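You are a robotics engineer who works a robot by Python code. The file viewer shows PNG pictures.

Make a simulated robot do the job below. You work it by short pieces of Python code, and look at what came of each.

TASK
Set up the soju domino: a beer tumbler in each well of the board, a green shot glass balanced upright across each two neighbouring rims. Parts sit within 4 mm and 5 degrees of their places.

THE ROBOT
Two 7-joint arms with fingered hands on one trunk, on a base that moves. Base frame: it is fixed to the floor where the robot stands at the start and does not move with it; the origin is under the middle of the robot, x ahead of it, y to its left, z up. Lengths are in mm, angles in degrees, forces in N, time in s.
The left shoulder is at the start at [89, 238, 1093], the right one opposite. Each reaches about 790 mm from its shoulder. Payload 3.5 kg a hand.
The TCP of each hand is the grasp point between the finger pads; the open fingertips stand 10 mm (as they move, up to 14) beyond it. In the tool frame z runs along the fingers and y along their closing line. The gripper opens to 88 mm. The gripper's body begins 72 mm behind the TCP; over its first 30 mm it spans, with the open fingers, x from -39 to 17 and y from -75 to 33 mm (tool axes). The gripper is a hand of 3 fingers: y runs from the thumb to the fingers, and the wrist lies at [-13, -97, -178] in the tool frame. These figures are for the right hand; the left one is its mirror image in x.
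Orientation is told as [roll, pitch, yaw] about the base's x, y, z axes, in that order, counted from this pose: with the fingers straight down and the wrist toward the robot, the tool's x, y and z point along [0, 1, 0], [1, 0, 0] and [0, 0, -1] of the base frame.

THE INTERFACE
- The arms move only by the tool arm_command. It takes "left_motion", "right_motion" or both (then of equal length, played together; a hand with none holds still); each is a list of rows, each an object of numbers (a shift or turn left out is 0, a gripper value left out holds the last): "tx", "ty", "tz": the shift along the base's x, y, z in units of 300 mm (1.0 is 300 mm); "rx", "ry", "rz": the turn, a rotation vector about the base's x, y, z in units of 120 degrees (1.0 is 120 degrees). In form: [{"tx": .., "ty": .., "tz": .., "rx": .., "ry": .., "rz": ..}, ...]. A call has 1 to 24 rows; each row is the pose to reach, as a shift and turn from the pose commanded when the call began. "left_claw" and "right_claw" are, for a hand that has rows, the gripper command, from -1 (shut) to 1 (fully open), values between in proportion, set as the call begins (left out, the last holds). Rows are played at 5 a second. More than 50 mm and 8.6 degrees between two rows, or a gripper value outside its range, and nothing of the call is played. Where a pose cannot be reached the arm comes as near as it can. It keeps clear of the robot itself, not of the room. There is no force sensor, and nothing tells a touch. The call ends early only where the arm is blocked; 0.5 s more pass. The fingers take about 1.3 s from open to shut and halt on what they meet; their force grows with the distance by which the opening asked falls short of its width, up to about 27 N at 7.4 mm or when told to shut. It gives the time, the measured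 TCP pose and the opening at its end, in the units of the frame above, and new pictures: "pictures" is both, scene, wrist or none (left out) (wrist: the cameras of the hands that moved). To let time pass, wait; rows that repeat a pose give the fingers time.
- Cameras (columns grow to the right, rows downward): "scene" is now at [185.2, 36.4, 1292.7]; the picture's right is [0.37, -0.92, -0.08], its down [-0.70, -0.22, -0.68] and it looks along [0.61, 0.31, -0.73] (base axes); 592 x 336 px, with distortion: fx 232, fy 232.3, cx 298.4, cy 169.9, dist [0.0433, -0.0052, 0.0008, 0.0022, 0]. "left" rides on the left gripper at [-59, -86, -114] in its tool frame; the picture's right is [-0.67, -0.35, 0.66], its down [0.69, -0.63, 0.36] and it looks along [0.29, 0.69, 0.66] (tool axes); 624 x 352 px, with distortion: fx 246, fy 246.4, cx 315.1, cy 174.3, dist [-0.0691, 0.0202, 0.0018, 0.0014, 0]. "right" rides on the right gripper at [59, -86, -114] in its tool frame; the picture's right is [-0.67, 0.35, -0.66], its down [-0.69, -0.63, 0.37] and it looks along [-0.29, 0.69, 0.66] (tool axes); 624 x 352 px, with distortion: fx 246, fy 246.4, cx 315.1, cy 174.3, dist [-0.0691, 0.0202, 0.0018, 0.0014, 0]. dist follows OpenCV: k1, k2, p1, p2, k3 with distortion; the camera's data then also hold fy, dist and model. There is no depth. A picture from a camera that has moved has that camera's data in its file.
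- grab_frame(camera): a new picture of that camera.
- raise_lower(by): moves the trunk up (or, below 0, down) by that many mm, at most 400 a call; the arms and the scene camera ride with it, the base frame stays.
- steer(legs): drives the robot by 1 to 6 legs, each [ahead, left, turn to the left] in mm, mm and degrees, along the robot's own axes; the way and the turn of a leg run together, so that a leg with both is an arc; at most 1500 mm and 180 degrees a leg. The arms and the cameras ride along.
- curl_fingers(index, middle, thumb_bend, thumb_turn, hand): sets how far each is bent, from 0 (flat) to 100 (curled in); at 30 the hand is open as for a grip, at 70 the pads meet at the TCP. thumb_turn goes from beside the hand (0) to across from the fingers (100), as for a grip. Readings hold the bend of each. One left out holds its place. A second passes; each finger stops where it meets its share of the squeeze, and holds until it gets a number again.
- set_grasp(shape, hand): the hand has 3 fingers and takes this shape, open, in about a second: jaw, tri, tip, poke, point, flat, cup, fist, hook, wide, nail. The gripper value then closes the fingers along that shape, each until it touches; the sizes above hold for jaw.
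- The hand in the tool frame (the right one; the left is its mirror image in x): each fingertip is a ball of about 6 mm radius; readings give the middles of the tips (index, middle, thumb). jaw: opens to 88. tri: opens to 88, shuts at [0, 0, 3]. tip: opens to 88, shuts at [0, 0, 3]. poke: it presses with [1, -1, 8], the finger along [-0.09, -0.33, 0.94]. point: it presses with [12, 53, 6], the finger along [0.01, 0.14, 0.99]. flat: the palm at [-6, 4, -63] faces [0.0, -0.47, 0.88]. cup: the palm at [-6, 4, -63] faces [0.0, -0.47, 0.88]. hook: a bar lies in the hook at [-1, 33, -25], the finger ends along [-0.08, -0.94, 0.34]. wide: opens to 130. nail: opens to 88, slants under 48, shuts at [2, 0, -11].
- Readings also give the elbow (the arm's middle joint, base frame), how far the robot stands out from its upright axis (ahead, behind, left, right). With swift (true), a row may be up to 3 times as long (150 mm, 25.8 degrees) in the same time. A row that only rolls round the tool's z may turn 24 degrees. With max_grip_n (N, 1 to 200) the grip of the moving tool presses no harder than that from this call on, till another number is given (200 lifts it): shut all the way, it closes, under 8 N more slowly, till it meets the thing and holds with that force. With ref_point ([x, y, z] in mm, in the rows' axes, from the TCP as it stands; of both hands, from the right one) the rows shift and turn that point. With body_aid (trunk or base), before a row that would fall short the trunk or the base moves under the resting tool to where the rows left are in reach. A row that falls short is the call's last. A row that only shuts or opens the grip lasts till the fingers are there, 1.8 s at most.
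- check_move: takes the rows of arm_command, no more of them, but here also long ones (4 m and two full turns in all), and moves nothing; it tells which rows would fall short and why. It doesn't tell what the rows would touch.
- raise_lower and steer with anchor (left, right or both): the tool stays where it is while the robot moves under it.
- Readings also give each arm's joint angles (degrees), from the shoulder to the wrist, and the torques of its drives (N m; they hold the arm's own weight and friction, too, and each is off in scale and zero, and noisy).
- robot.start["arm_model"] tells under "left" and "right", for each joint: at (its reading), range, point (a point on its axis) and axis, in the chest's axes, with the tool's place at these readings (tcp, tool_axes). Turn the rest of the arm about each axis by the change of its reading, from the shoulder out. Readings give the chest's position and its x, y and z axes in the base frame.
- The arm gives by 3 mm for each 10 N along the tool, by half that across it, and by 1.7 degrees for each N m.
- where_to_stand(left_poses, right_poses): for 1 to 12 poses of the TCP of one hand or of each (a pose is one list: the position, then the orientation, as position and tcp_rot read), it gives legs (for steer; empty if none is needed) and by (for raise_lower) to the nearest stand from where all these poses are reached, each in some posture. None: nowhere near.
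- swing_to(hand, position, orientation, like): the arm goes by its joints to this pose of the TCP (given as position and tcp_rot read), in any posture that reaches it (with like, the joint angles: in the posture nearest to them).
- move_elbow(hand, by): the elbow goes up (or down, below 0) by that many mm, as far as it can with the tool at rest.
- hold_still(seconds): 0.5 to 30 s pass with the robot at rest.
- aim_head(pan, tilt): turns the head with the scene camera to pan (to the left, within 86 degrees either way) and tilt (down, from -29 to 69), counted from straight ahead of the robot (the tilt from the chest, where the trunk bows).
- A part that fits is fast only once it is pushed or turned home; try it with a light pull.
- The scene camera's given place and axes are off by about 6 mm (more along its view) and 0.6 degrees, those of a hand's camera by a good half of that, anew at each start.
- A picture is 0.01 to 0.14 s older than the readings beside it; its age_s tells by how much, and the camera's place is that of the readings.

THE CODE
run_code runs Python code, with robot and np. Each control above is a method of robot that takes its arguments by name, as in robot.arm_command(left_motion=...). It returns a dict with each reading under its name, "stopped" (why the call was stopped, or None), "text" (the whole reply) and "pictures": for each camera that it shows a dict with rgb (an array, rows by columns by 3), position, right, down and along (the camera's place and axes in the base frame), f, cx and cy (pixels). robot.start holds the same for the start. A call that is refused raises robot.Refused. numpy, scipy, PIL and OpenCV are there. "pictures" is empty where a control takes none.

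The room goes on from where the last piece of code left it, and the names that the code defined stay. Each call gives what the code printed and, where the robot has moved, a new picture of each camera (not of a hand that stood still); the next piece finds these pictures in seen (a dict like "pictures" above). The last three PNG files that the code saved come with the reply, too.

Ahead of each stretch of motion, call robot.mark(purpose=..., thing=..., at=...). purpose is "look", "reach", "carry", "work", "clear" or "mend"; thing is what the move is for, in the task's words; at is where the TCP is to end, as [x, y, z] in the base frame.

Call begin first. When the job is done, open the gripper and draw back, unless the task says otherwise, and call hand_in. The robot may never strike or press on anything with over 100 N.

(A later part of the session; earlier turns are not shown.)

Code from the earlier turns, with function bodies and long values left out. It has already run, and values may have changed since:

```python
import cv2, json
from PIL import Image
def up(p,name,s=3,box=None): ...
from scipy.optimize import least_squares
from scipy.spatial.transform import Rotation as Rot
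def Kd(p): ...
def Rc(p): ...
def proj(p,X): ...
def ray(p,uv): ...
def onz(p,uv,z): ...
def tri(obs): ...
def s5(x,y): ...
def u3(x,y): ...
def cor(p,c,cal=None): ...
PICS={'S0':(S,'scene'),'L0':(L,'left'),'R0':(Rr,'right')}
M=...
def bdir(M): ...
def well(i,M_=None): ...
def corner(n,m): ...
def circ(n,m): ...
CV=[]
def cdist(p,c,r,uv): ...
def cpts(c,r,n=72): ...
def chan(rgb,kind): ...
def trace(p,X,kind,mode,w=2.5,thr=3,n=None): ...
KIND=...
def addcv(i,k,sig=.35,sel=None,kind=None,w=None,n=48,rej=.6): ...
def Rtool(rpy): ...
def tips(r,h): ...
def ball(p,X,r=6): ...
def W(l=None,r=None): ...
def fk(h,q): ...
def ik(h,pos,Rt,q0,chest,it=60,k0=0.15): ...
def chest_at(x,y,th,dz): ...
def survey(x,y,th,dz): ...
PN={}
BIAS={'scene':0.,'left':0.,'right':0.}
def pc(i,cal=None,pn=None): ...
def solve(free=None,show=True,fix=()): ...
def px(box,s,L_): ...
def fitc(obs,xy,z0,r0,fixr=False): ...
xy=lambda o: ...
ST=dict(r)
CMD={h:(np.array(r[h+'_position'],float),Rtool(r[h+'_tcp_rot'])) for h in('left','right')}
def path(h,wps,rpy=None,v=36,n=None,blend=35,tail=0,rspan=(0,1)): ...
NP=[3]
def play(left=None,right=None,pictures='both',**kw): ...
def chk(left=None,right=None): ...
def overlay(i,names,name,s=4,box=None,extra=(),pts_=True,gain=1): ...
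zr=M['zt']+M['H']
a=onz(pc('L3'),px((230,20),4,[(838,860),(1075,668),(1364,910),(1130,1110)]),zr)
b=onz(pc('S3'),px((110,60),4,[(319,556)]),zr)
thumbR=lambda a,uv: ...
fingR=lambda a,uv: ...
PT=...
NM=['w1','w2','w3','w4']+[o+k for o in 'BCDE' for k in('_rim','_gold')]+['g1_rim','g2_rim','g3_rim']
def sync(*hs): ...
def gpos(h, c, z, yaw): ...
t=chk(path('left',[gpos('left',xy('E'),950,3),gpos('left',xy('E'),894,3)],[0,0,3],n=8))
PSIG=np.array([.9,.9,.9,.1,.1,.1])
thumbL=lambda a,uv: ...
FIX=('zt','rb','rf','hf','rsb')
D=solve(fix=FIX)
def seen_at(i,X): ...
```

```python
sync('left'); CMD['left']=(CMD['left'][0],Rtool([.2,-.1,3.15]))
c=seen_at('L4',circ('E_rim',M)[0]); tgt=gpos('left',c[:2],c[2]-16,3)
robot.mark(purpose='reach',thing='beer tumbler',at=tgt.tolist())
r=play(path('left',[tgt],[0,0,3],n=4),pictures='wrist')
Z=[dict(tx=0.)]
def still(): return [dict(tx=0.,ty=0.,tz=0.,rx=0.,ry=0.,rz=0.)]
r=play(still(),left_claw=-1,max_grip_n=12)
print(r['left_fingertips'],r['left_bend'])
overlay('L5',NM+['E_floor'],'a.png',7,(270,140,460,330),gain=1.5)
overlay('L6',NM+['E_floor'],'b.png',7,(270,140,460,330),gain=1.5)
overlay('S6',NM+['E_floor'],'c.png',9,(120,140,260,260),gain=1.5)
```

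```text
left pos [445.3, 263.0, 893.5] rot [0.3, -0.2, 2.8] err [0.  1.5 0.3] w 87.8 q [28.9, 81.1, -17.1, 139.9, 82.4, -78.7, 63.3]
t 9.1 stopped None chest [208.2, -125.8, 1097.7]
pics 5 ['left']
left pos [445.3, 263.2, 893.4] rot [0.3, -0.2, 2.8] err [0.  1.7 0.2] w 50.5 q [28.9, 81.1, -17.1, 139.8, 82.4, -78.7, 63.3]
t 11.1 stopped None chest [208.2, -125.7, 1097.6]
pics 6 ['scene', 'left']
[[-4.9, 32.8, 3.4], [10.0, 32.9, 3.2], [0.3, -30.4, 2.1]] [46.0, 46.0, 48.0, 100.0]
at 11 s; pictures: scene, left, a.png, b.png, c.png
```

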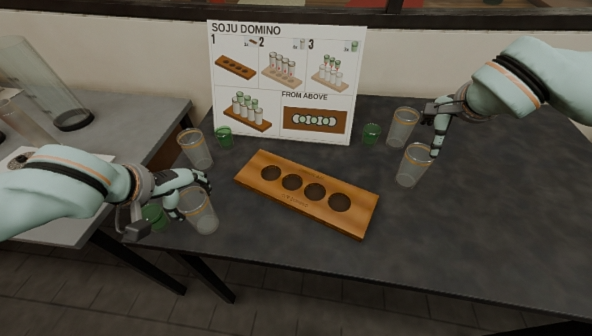

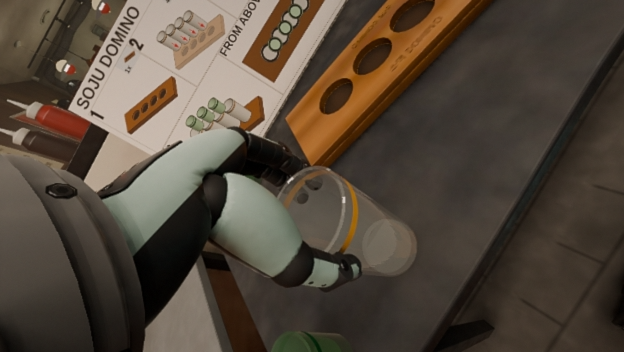

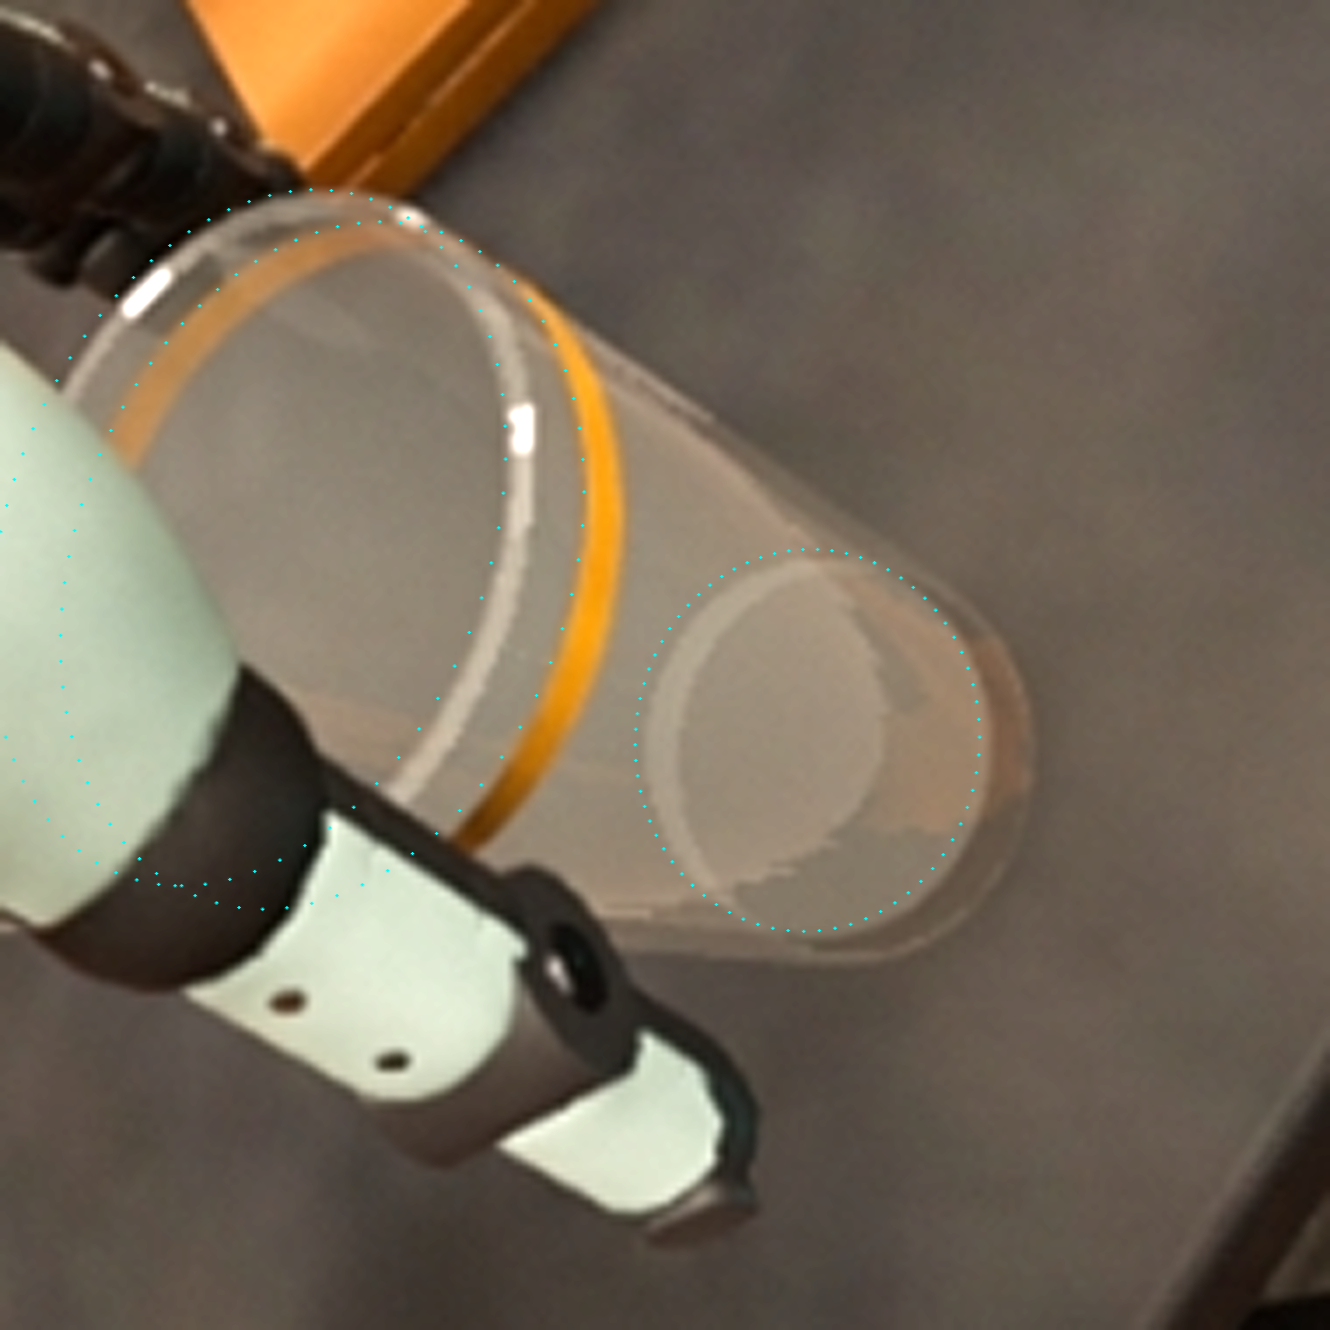

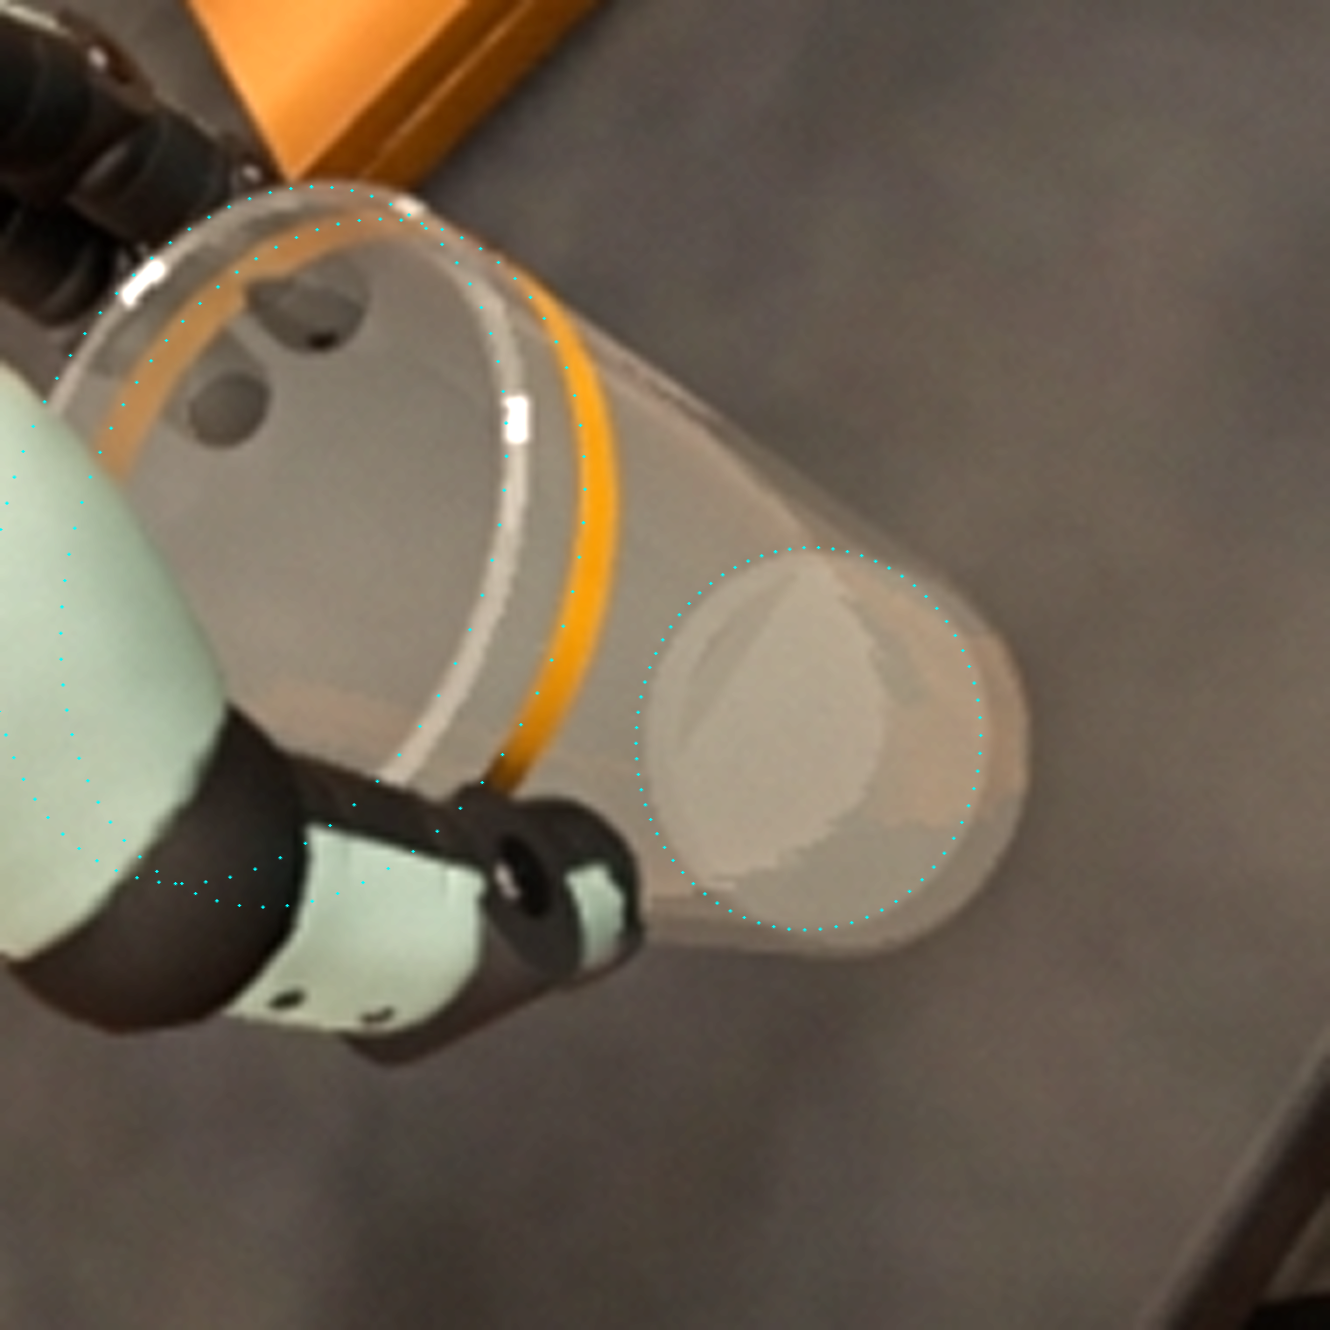

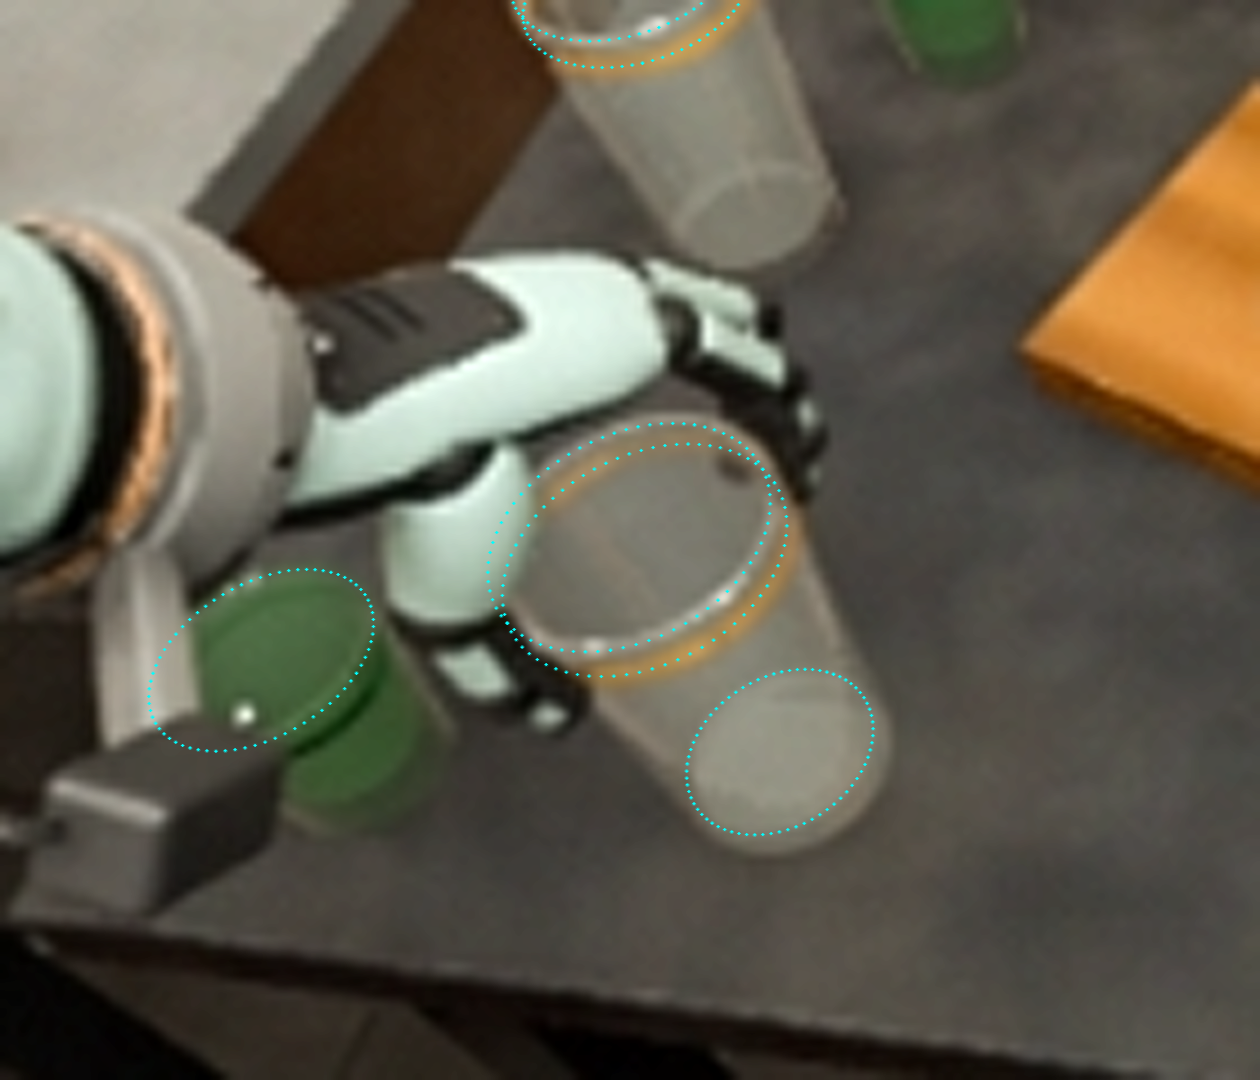

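```python
def soft(h,k=.5):
    p,R=CMD[h]; pm=np.array(ST[h+'_position']); Rm=Rtool(ST[h+'_tcp_rot'])
    CMD[h]=(p+k*(pm-p),Rot.from_rotvec(k*Rot.from_matrix(Rm@R.T).as_rotvec()).as_matrix()@R)
soft('left')
p=CMD['left'][0]; off=p[:2]-xy('E'); print(off)
ZG=p[2]
w=well(2)+off
robot.mark(purpose='carry',thing='beer tumbler',at=[*w.tolist(),float(ZG+9)])
r=play(path('left',[[*p[:2],ZG+58],[*w,ZG+58],[*w,ZG+31]],[0,0,3],v=28,blend=30))
overlay('L7',['w1','w2','w3','w4'],'b.png',7,(270,140,460,330),gain=1.3)
overlay('S7',['w1','w2','w3','w4'],'c.png',9,(220,90,380,240),gain=1.5)
```

```text
[-0.2 -0.9]
left pos [633.5, 151.0, 924.6] rot [0.0, -0.2, 2.9] err [ 1.  -0.7  0.3] w 50.6 q [73.4, 44.8, -46.7, 111.7, 82.1, -101.4, 80.3]
t 14.5 stopped None chest [211.0, -125.0, 1095.1]
pics 7 ['scene', 'left']
at 15 s; pictures: scene, left, b.png, c.png
```

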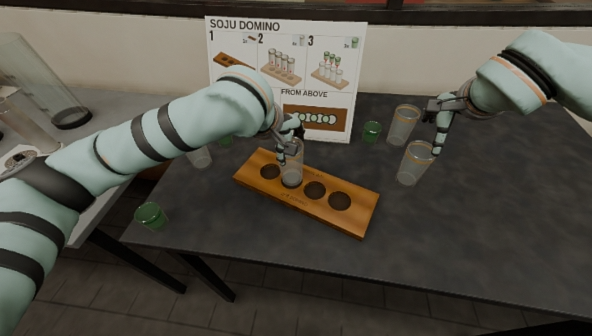

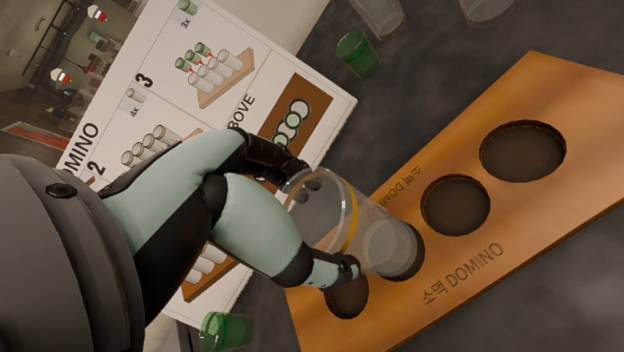

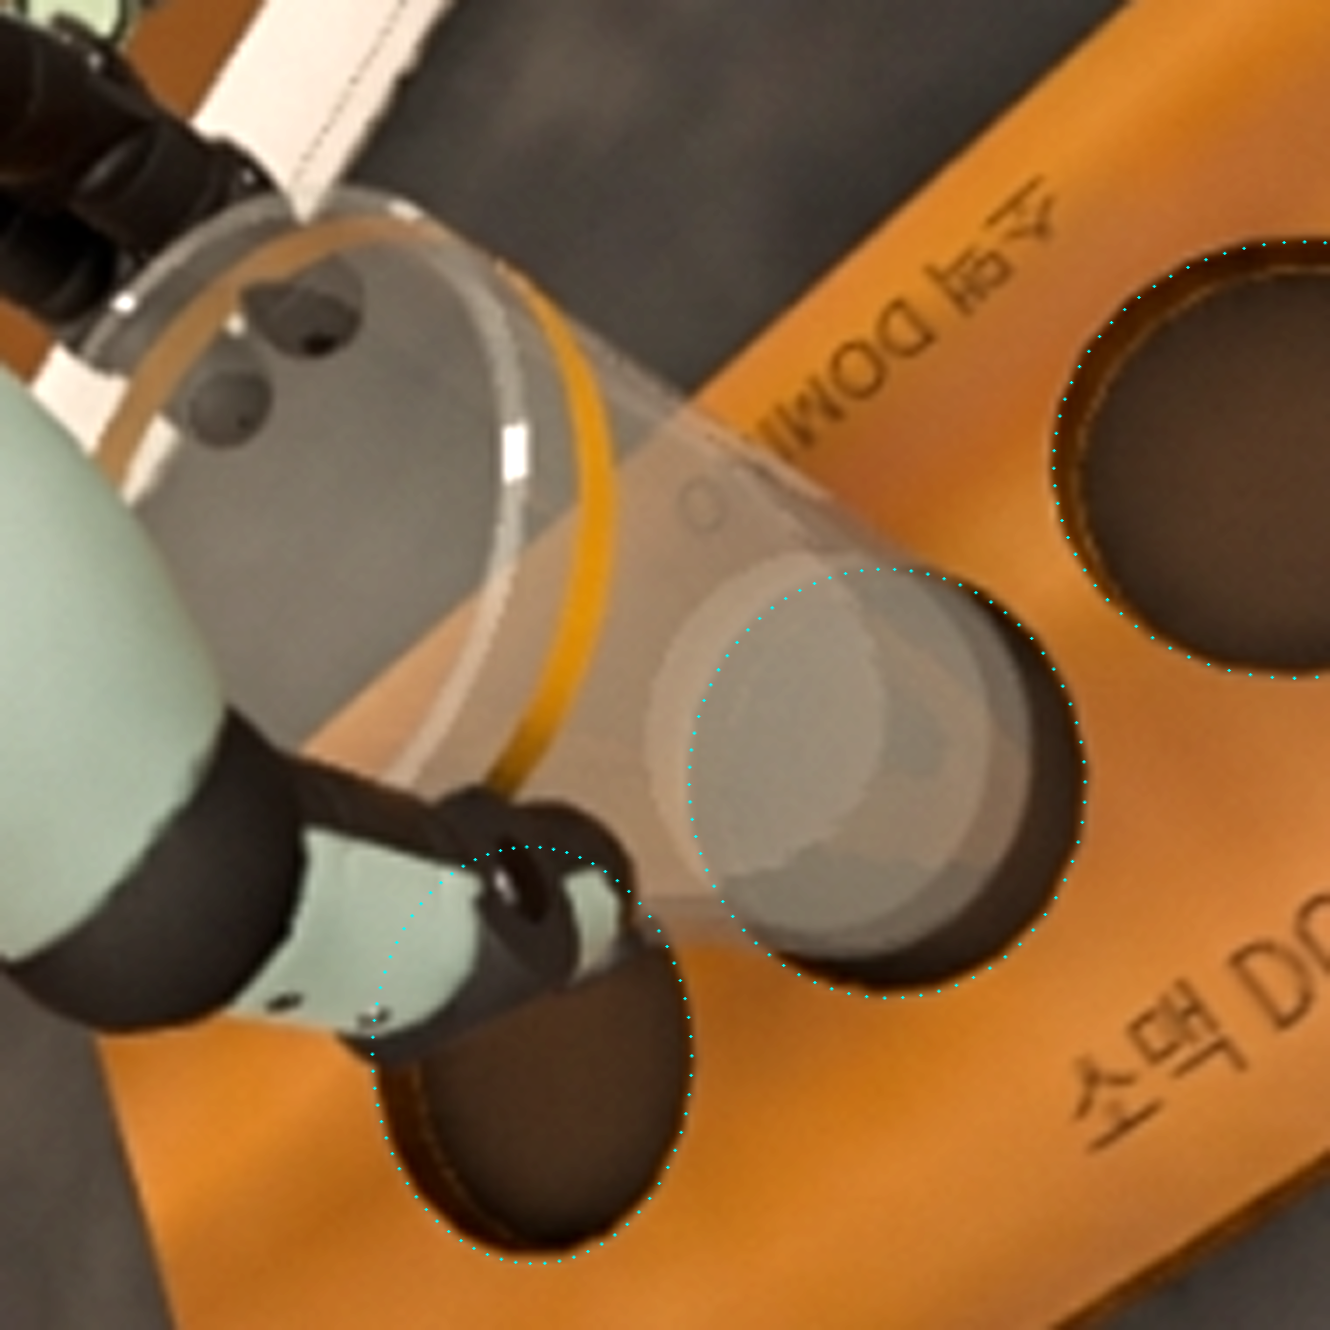

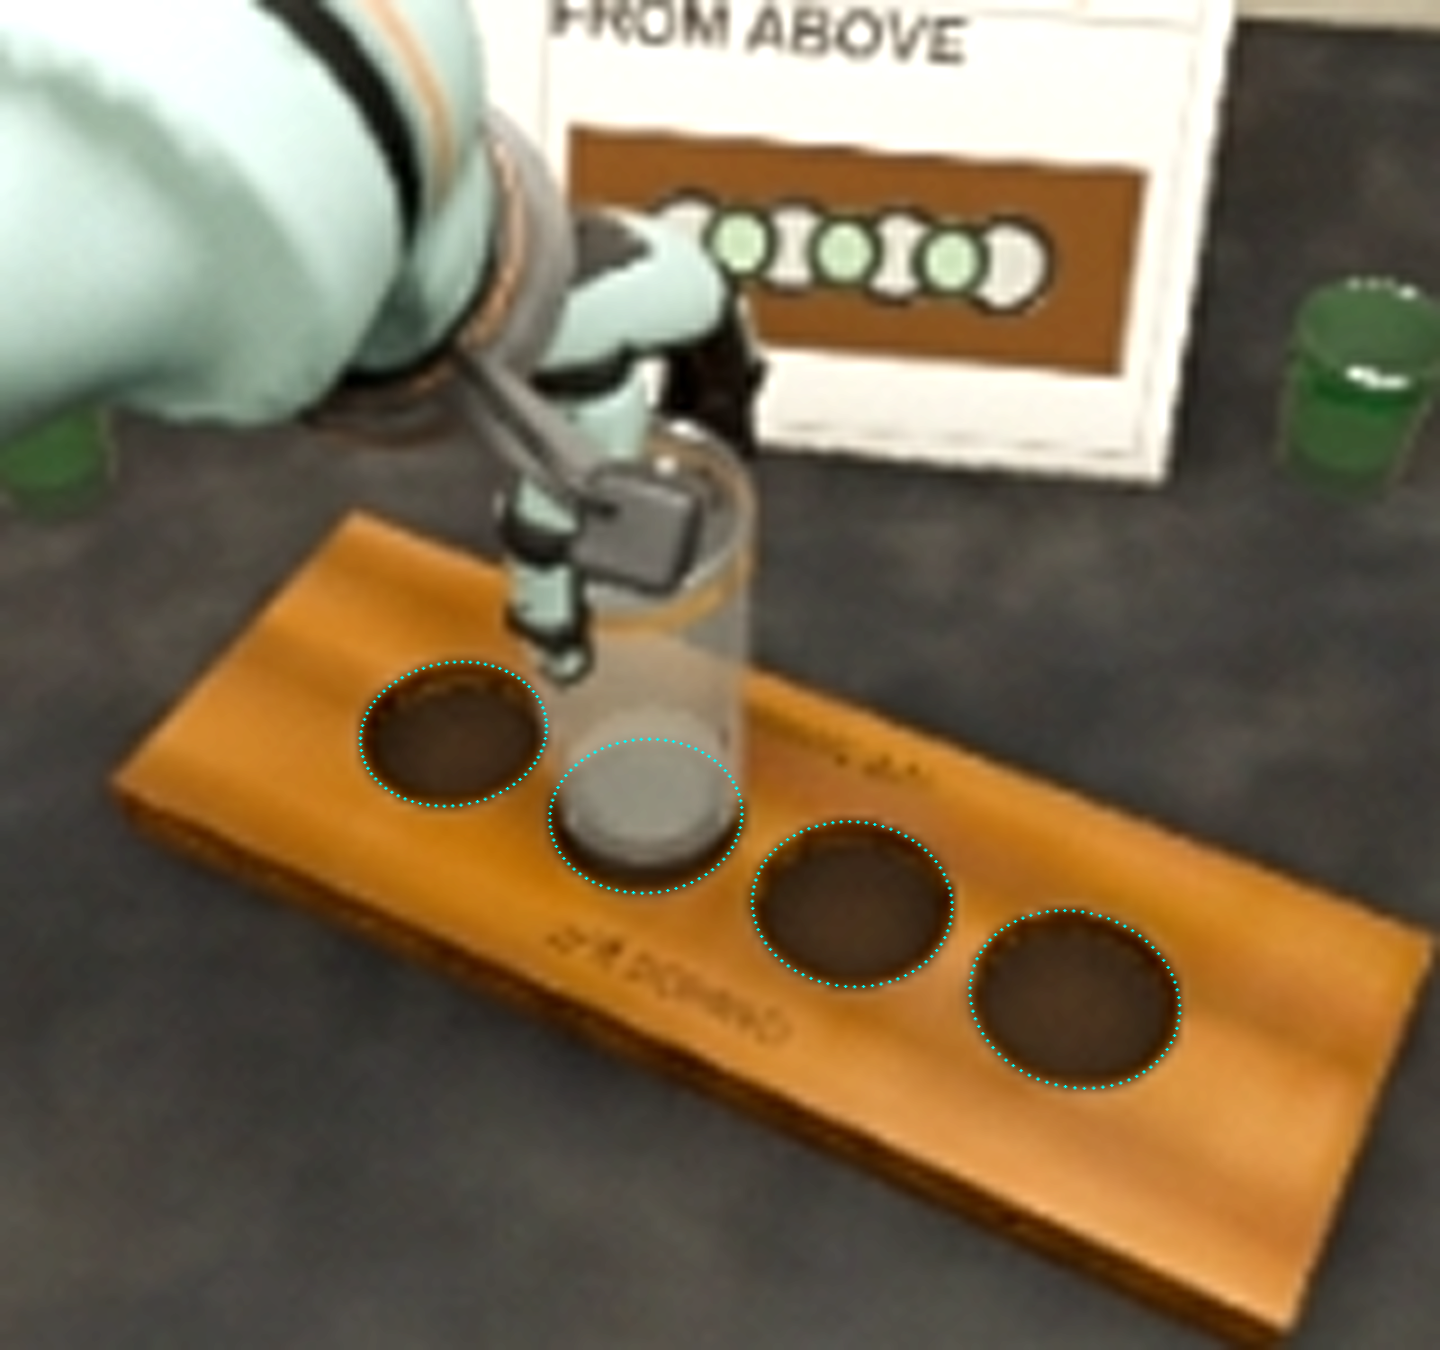

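```python
from matplotlib.path import Path as MP
```

```text
Traceback (most recent call last):
  File "code20", line 2, in <module>
    from matplotlib.path import Path as MP
ModuleNotFoundError: No module named 'matplotlib'
at 15 s; pictures: none, as the robot has not moved
```

```python
def inpoly(poly,uv):
    poly=np.array(poly,np.float32); return np.array([cv2.pointPolygonTest(poly,(float(a),float(b)),False)>=0 for a,b in uv],bool)
TH_L=px((270,140),7,[(-900,-900),(0,330),(130,470),(250,680),(320,735),(490,770),(620,800),(665,940),(560,1100),(-900,1500)])
TH_Lo=px((270,140),7,[(-900,-900),(0,310),(150,460),(260,650),(340,740),(540,850),(790,1090),(700,1300),(-900,1500)])
KIND['floor']=('blue',-1,2.5,1.2); KIND['base']=('blue',-1,2.5,1.2)
free_=lambda P:(lambda a,uv:~inpoly(P,uv))
print(addcv('L5','E_rim',w=4.5,sel=free_(TH_Lo)),addcv('L5','E_gold',w=4.5,sel=free_(TH_Lo),sig=.3),addcv('L5','E_floor',w=3,sig=.3),addcv('L4','E_floor',w=2,sig=.3,sel=lambda a,uv:abs(a)>70))
for k in ('w1','w2','w3'): print(addcv('L5',k,sig=.2),end='')
for k in ('w3','w4'): print(addcv('L7',k,sig=.2),end='')
print(addcv('L7','w1',sig=.2,sel=lambda a,uv:uv[:,1]>293),addcv('L7','w2',sig=.2,sel=lambda a,uv:(abs(a)>100)))
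for k in ('w1','w3','w4'): addcv('S7',k,sig=.2)
print(addcv('L7','g3_rim',sel=lambda a,uv:abs(a)<95,sig=.5))
FIX=('zt','rb','rsb')
D=solve(fix=FIX);print([d for d in D if d[0][1:] in '57'])
ob=[('L5',px((270,140),7,[(985,632),(1018,680),(1033,750),(1024,820),(995,885),(945,940),(890,962),(840,965)])),('L4',px((290,160),7,[(960,555),(992,620),(1000,680),(985,755),(940,815),(880,845)]))]
print('base',fitc(ob,[xy('E')]*2,803,24.3))
ob=[('L7',px((270,140),7,[(1082,470),(1110,375),(1180,308),(1270,275)])),('L7',px((270,140),7,[(425,1080),(440,1160),(490,1222)]))]
print('well floor',fitc(ob,[well(3),well(1)],815,M['rw'],True))
overlay('L5',NM+['E_floor','E_base'],'a.png',7,(270,140,460,330),gain=1.5)
overlay('L7',['w1','w2','w3','w4'],'b.png',6,(310,100,580,330),gain=1.8,extra=[cpts(np.r_[well(k),M['zb']-11],M['rw']) for k in(1,3,4)])
```

```text
(25, array([-2. , -1.5, -0.5])) (24, array([-2.5, -1.2, -0.5])) (44, array([-1.6, -0.7, -0.3])) (24, array([ 0.1,  0. , -0.1]))
(48, array([-2.5, -0.2, -0.2]))(48, array([-2.6,  0.2, -0.1]))(32, array([-2.6,  0.7, -0.1]))(48, array([ 0.5, -0.1,  0.1]))(48, array([ 0.3, -0.1,  0.1]))(22, array([ 0.6, -0.6, -0.1])) (21, array([ 0.4, -0.4, -0. ]))
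(24, array([ 2.8, -0.6, -0.1]))
cost 139.1
bx 634.4±1.5, by 121.3±1.3, ba 2.7±0.1, sp 62.8±0.2, zb 823.6±2.1, rw 26.6±0.1, bl 168.8±0.5, bw 59.8±0.4, H 106.1±2.0, rt 28.7±0.1, hg 97.0±2.0, rg 29.4±0.1, h 50.4±2.1, rs 23.9±0.1, Ax 486.4±1.4, Ay 338.0±1.3, Bx 571.3±1.5, By 404.4±1.4, Cx 793.5±1.8, Cy -86.0±1.6, Dx 917.7±2.0, Dy -23.7±1.7, g1x 392.8±1.4, g1y 356.9±1.3, g2x 666.4±1.8, g2y 406.2±1.6, g3x 884.5±1.9, g3y 43.8±1.6, Ex 445.5±1.4, Ey 263.3±1.2, rf 22.4±0.1, hf 6.3±2.2
scene [0.44, -2.64, 6.19, 0.55, 0.0, -0.03] [1.46, 1.57, 1.98, 0.09, 0.11, 0.11] 0.1
left [-0.42, -0.86, 2.54, 0.16, 0.09, -0.16] [1.44, 1.24, 1.81, 0.1, 0.09, 0.1] 0.09
right [-0.07, 2.29, -3.83, 0.33, 0.13, -0.0] [1.48, 1.48, 1.91, 0.13, 0.11, 0.11] 0.31
[('L5', 'E_rim', 25, -0.08, 0.38), ('L5', 'E_gold', 24, 0.14, 0.31), ('L5', 'E_floor', 44, -0.01, 0.15), ('L5', 'w1', 48, 0.04, 0.09), ('L5', 'w2', 48, 0.02, 0.08), ('L5', 'w3', 32, -0.01, 0.09), ('L7', 'w3', 48, -0.06, 0.16), ('L7', 'w4', 48, -0.08, 0.17), ('L7', 'w1', 22, 0.04, 0.11), ('L7', 'w2', 21, -0.02, 0.14), ('S7', 'w1', 48, 0.04, 0.15), ('S7', 'w3', 48, -0.05, 0.11), ('S7', 'w4', 48, 0.0, 0.09), ('L7', 'g3_rim', 24, -0.09, 0.28)]
base (array([802.6,  24.8]), np.float64(0.4841655945698311))
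well floor (array([812.9,  26.6]), np.float64(0.40768963716269224))
at 15 s; pictures: a.png, b.png
```

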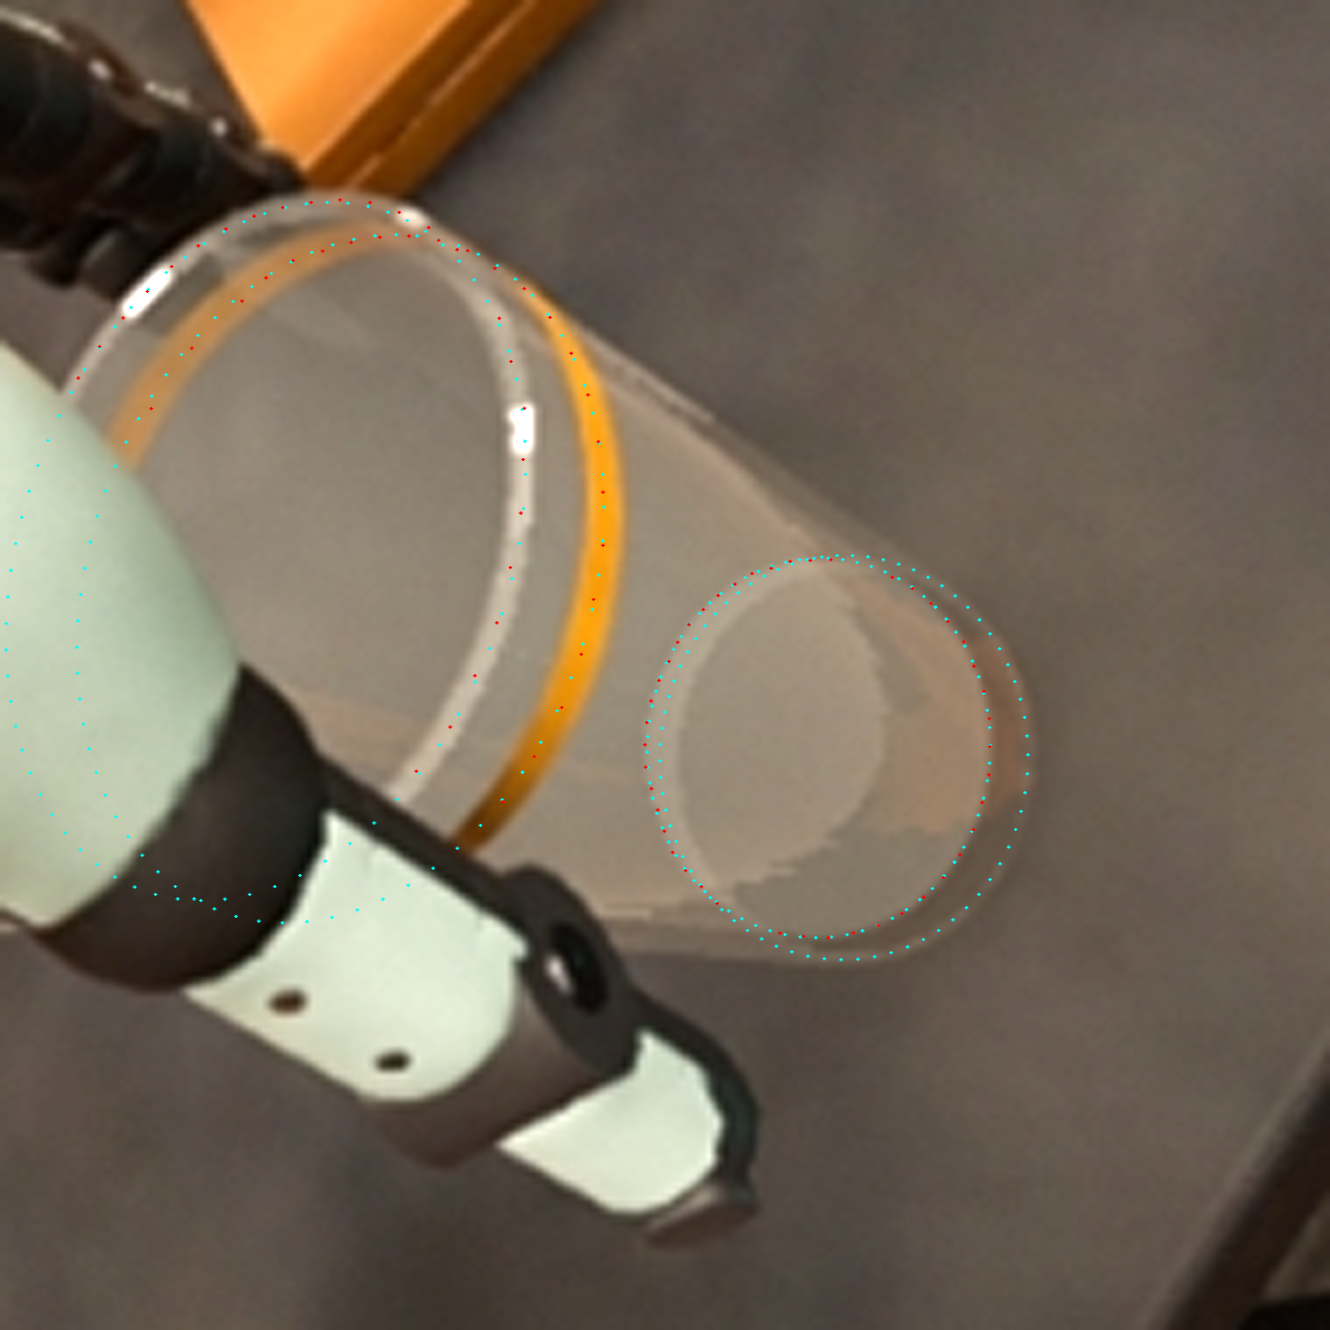

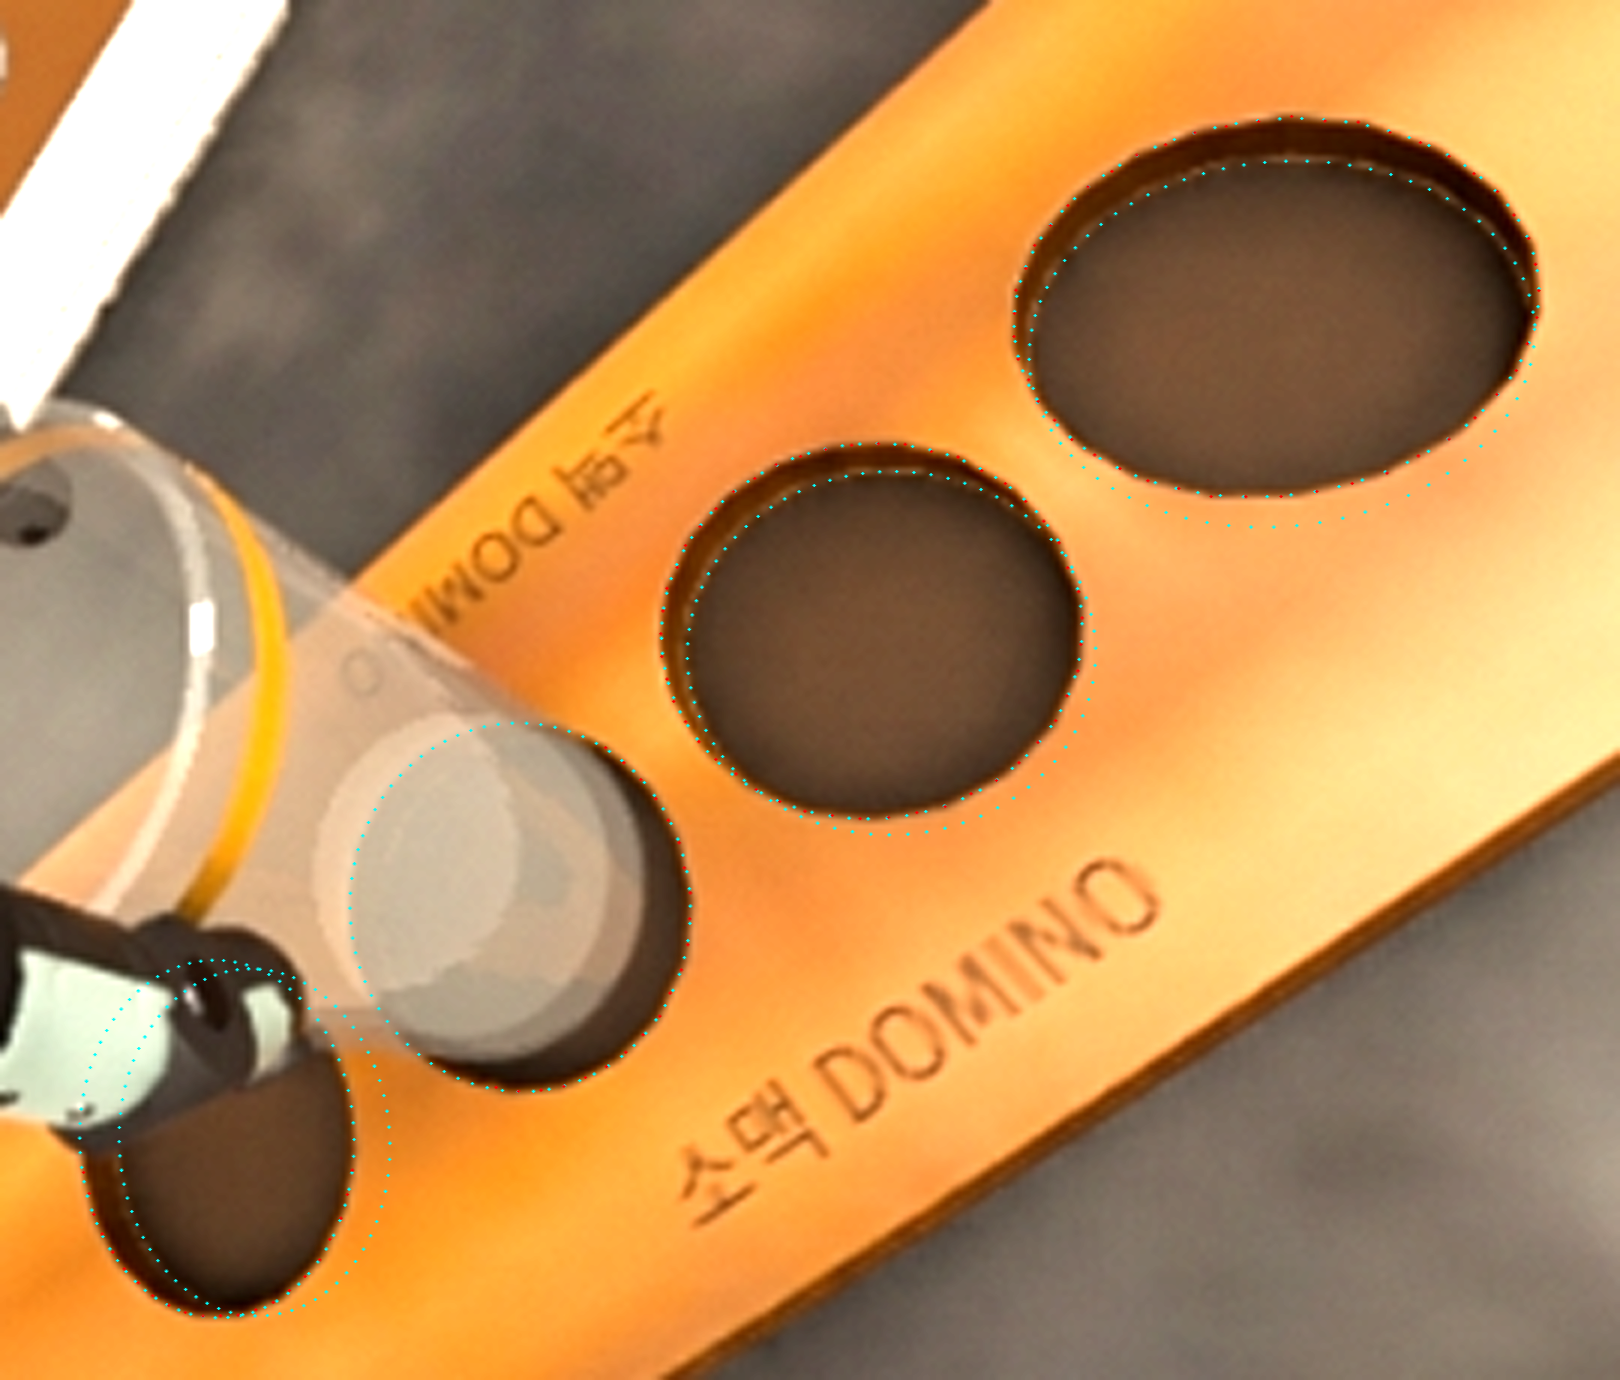

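```python
M['rb']=24.6; M['hf']+=.3;M['H']+=.3;M['hg']+=.3;M['h']+=.3;M['zt']-=.3
def tcirc(x,hh,r,n=64):
    R=Rot.from_rotvec([x[3],x[4],0],degrees=True).as_matrix(); return x[:3]+cpts(np.array([0,0,hh]),r,n)@R.T
def curve_d(p,X,uv):
    q=proj(p,X); d=((uv[:,None]-q[None])**2).sum(2); j=d.argmin(1); t=np.roll(q,-1,0)[j]-np.roll(q,1,0)[j]; t/=np.linalg.norm(t,axis=1)[:,None]
    e=uv-q[j]; return e[:,0]*t[:,1]-e[:,1]*t[:,0]
def tumfe(): return {'rim':(M['H'],M['rt'],KIND['rim'],.4),'gold':(M['hg'],M['rg'],KIND['gold'],.35),'floor':(M['hf'],M['rf'],KIND['floor'],.25),'base':(0,M['rb'],KIND['base'],.3)}
def fit_obj(views,x0,fe,prior=(5,5,2,2,2),name=None,box=None,s=7,ws=(3.5,2,1.5),gain=1.4):
    """views: {pic: {feature: sel(ang,uv)}}"""
    x0=np.array(x0,float); x=x0.copy()
    for w in ws:
        ob=[]
        for i,fs in views.items():
            p=pc(i)
            for k,sel in fs.items():
                hh,r,kd,sg=fe[k]; X=tcirc(x,hh,r); uv,idx=trace(p,X,kd[0],kd[1],w if i[0]!='S' else min(w,1.5),kd[3])
                if len(uv)<4: continue
                e=X[idx,:2]-X.mean(0)[:2]; v=X.mean(0)[:2]-p['position'][:2]; v/=np.linalg.norm(v)
                ang=np.degrees(np.arctan2(v[0]*e[:,1]-v[1]*e[:,0],e@v))
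                if sel: uv=uv[sel(ang,uv)]
                if len(uv)>3: ob.append((i,p,k,uv))
        f=lambda x:np.concatenate([curve_d(p,tcirc(x,*fe[k][:2],360),uv)/fe[k][3]*np.sqrt(min(1,12/len(uv))) for i,p,k,uv in ob]+[(x-x0)/np.array(prior)])
        o=least_squares(f,x,loss='cauchy',f_scale=1,diff_step=None); x=o.x
    sd=np.sqrt(np.diag(np.linalg.inv(o.jac.T@o.jac)))
    print('fit',np.round(x,2).tolist(),'sd',np.round(sd,2).tolist(),[(i,k,len(uv),round(float(np.median(d)),2),round(float(np.median(abs(d))),2)) for i,p,k,uv in ob for d in [curve_d(p,tcirc(x,*fe[k][:2],360),uv)]])
    if name:
        i=list(views)[0]; n0=len(CV); CV.extend([(j,k,uv,1) for j,p,k,uv in ob if j==i])
        overlay(i,[],name,s,box,extra=[tcirc(x,*fe[k][:2]) for k in fe],gain=gain); del CV[n0:]
    return x
def tumviews(TH): 
    f=free_(TH); return {'rim':f,'gold':f,'floor':f,'base':lambda a,uv:(abs(a)>110)&f(a,uv)}
x=fit_obj({'L7':tumviews(TH_L)},[*well(2),M['zt']+31.5,0,0],tumfe(),name='a.png',box=(270,140,460,330))
print('well',well(2),'offset',x[:2]-well(2),'foot above board',x[2]-M['zb'],PN['L7'])
x2=fit_obj({'L7':tumviews(TH_L),'S7':{'base':lambda a,uv:abs(a)>125}},x,tumfe())
```

```text
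fit [634.3, 152.14, 834.37, -0.74, 0.11] sd [0.13, 0.11, 0.29, 0.07, 0.1] [('L7', 'rim', 30, 0.0, 0.25), ('L7', 'gold', 35, 0.01, 0.2), ('L7', 'floor', 63, 0.01, 0.18), ('L7', 'base', 25, -0.08, 0.09)]
well [632.9 152.7] offset [ 1.4 -0.5] foot above board 10.787192566820181 [ 0.2 -0.1  0.  -0.2  0.   0. ]
fit [634.33, 152.16, 834.21, -0.75, 0.15] sd [0.13, 0.11, 0.29, 0.07, 0.1] [('L7', 'rim', 30, -0.01, 0.25), ('L7', 'gold', 35, 0.02, 0.21), ('L7', 'floor', 63, -0.0, 0.11), ('L7', 'base', 25, -0.0, 0.1), ('S7', 'base', 20, -0.3, 0.3)]
at 15 s; pictures: a.png
```

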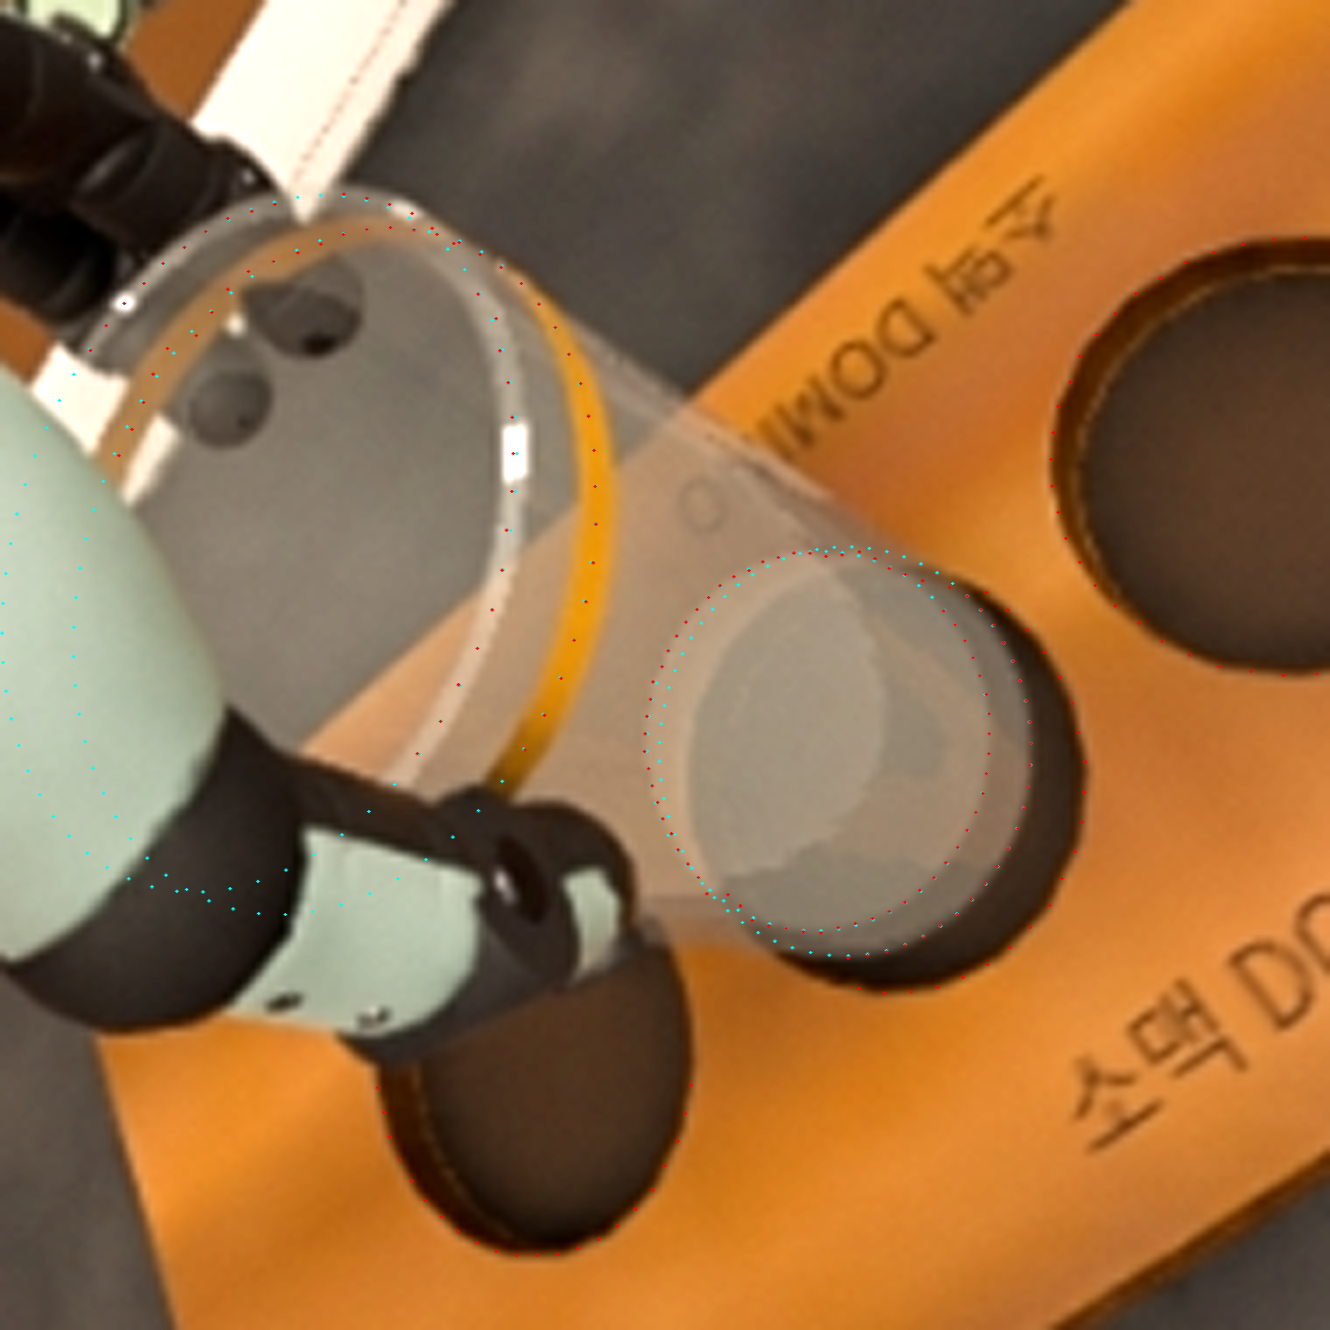

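```python
def rows_rel(L_):
    return [dict(tx=float(d[0]/300),ty=float(d[1]/300),tz=float(d[2]/300),rx=float(q[0]/120),ry=float(q[1]/120),rz=float(q[2]/120)) for d,q in L_]
def setdown(h,x,goal,lever,fr=(.15,.38,.62,.82,.95,1),k=.85):
    q=np.array([-x[3]*k,-x[4]*k,0]); d=np.array(goal)-x[:3]+np.cross(np.radians(q),[0,0,lever])
    return rows_rel([(np.r_[d[:2]*min(1,(j+1)/2+.2),d[2]*f],q*min(1,(j+1)/2+.2)) for j,f in enumerate(fr)])
ZW=M['zb']-10.5
r=play(setdown('left',x2,[*well(2),ZW-.2],90))
def localize(i,items):
    """refit only this picture's own pose from features in CV"""
    ob=[c for c in CV if c[0]==i]
    def f(d):
        p=pc(i,pn={i:d}); return np.concatenate([(cdist(p,*circ(k,M),uv)-(BIAS[PICS[i][1]] if k[0]=='w' else 0))/s*np.sqrt(min(1,6/len(uv))) for _,k,uv,s in ob]+[d/PSIG])
    o=least_squares(f,PN.get(i,np.zeros(6)),loss='soft_l1',f_scale=2); PN[i]=o.x; print(i,'pose',np.round(o.x,2).tolist(),'cost %.1f'%o.cost)
for k in ('w3','w4'): addcv('L8',k,sig=.2,w=3.5)
addcv('L8','w1',sig=.2,w=3.5,sel=lambda a,uv:uv[:,1]>293)
localize('L8',None)
x=fit_obj({'L8':{k:v for k,v in tumviews(TH_L).items() if k!='base'}},[*well(2),ZW,0,0],tumfe(),name='a.png',box=(270,140,460,330))
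print(x[:2]-well(2),x[2]-M['zb'])
overlay('S8',['w1','w2','w3','w4'],'c.png',9,(220,90,380,240),gain=1.5)
```

```text
left pos [632.5, 151.2, 905.5] rot [0.3, 0.0, 2.8] err [1.6 0.  2.5] w 50.5 q [71.4, 44.2, -47.7, 111.6, 79.1, -100.0, 79.5]
t 16.1 stopped None chest [209.8, -125.6, 1093.8]
pics 8 ['scene', 'left']
L8 pose [-0.7, 0.36, 0.74, -0.04, -0.06, 0.07] cost 6.6
fit [632.28, 151.91, 817.2, -0.04, 0.14] sd [0.17, 0.14, 0.31, 0.08, 0.1] [('L8', 'rim', 33, 0.01, 0.19), ('L8', 'gold', 34, 0.01, 0.19), ('L8', 'floor', 62, -0.0, 0.1)]
[-0.6 -0.7] -6.377222781355272
at 16 s; pictures: scene, left, a.png, c.png
```

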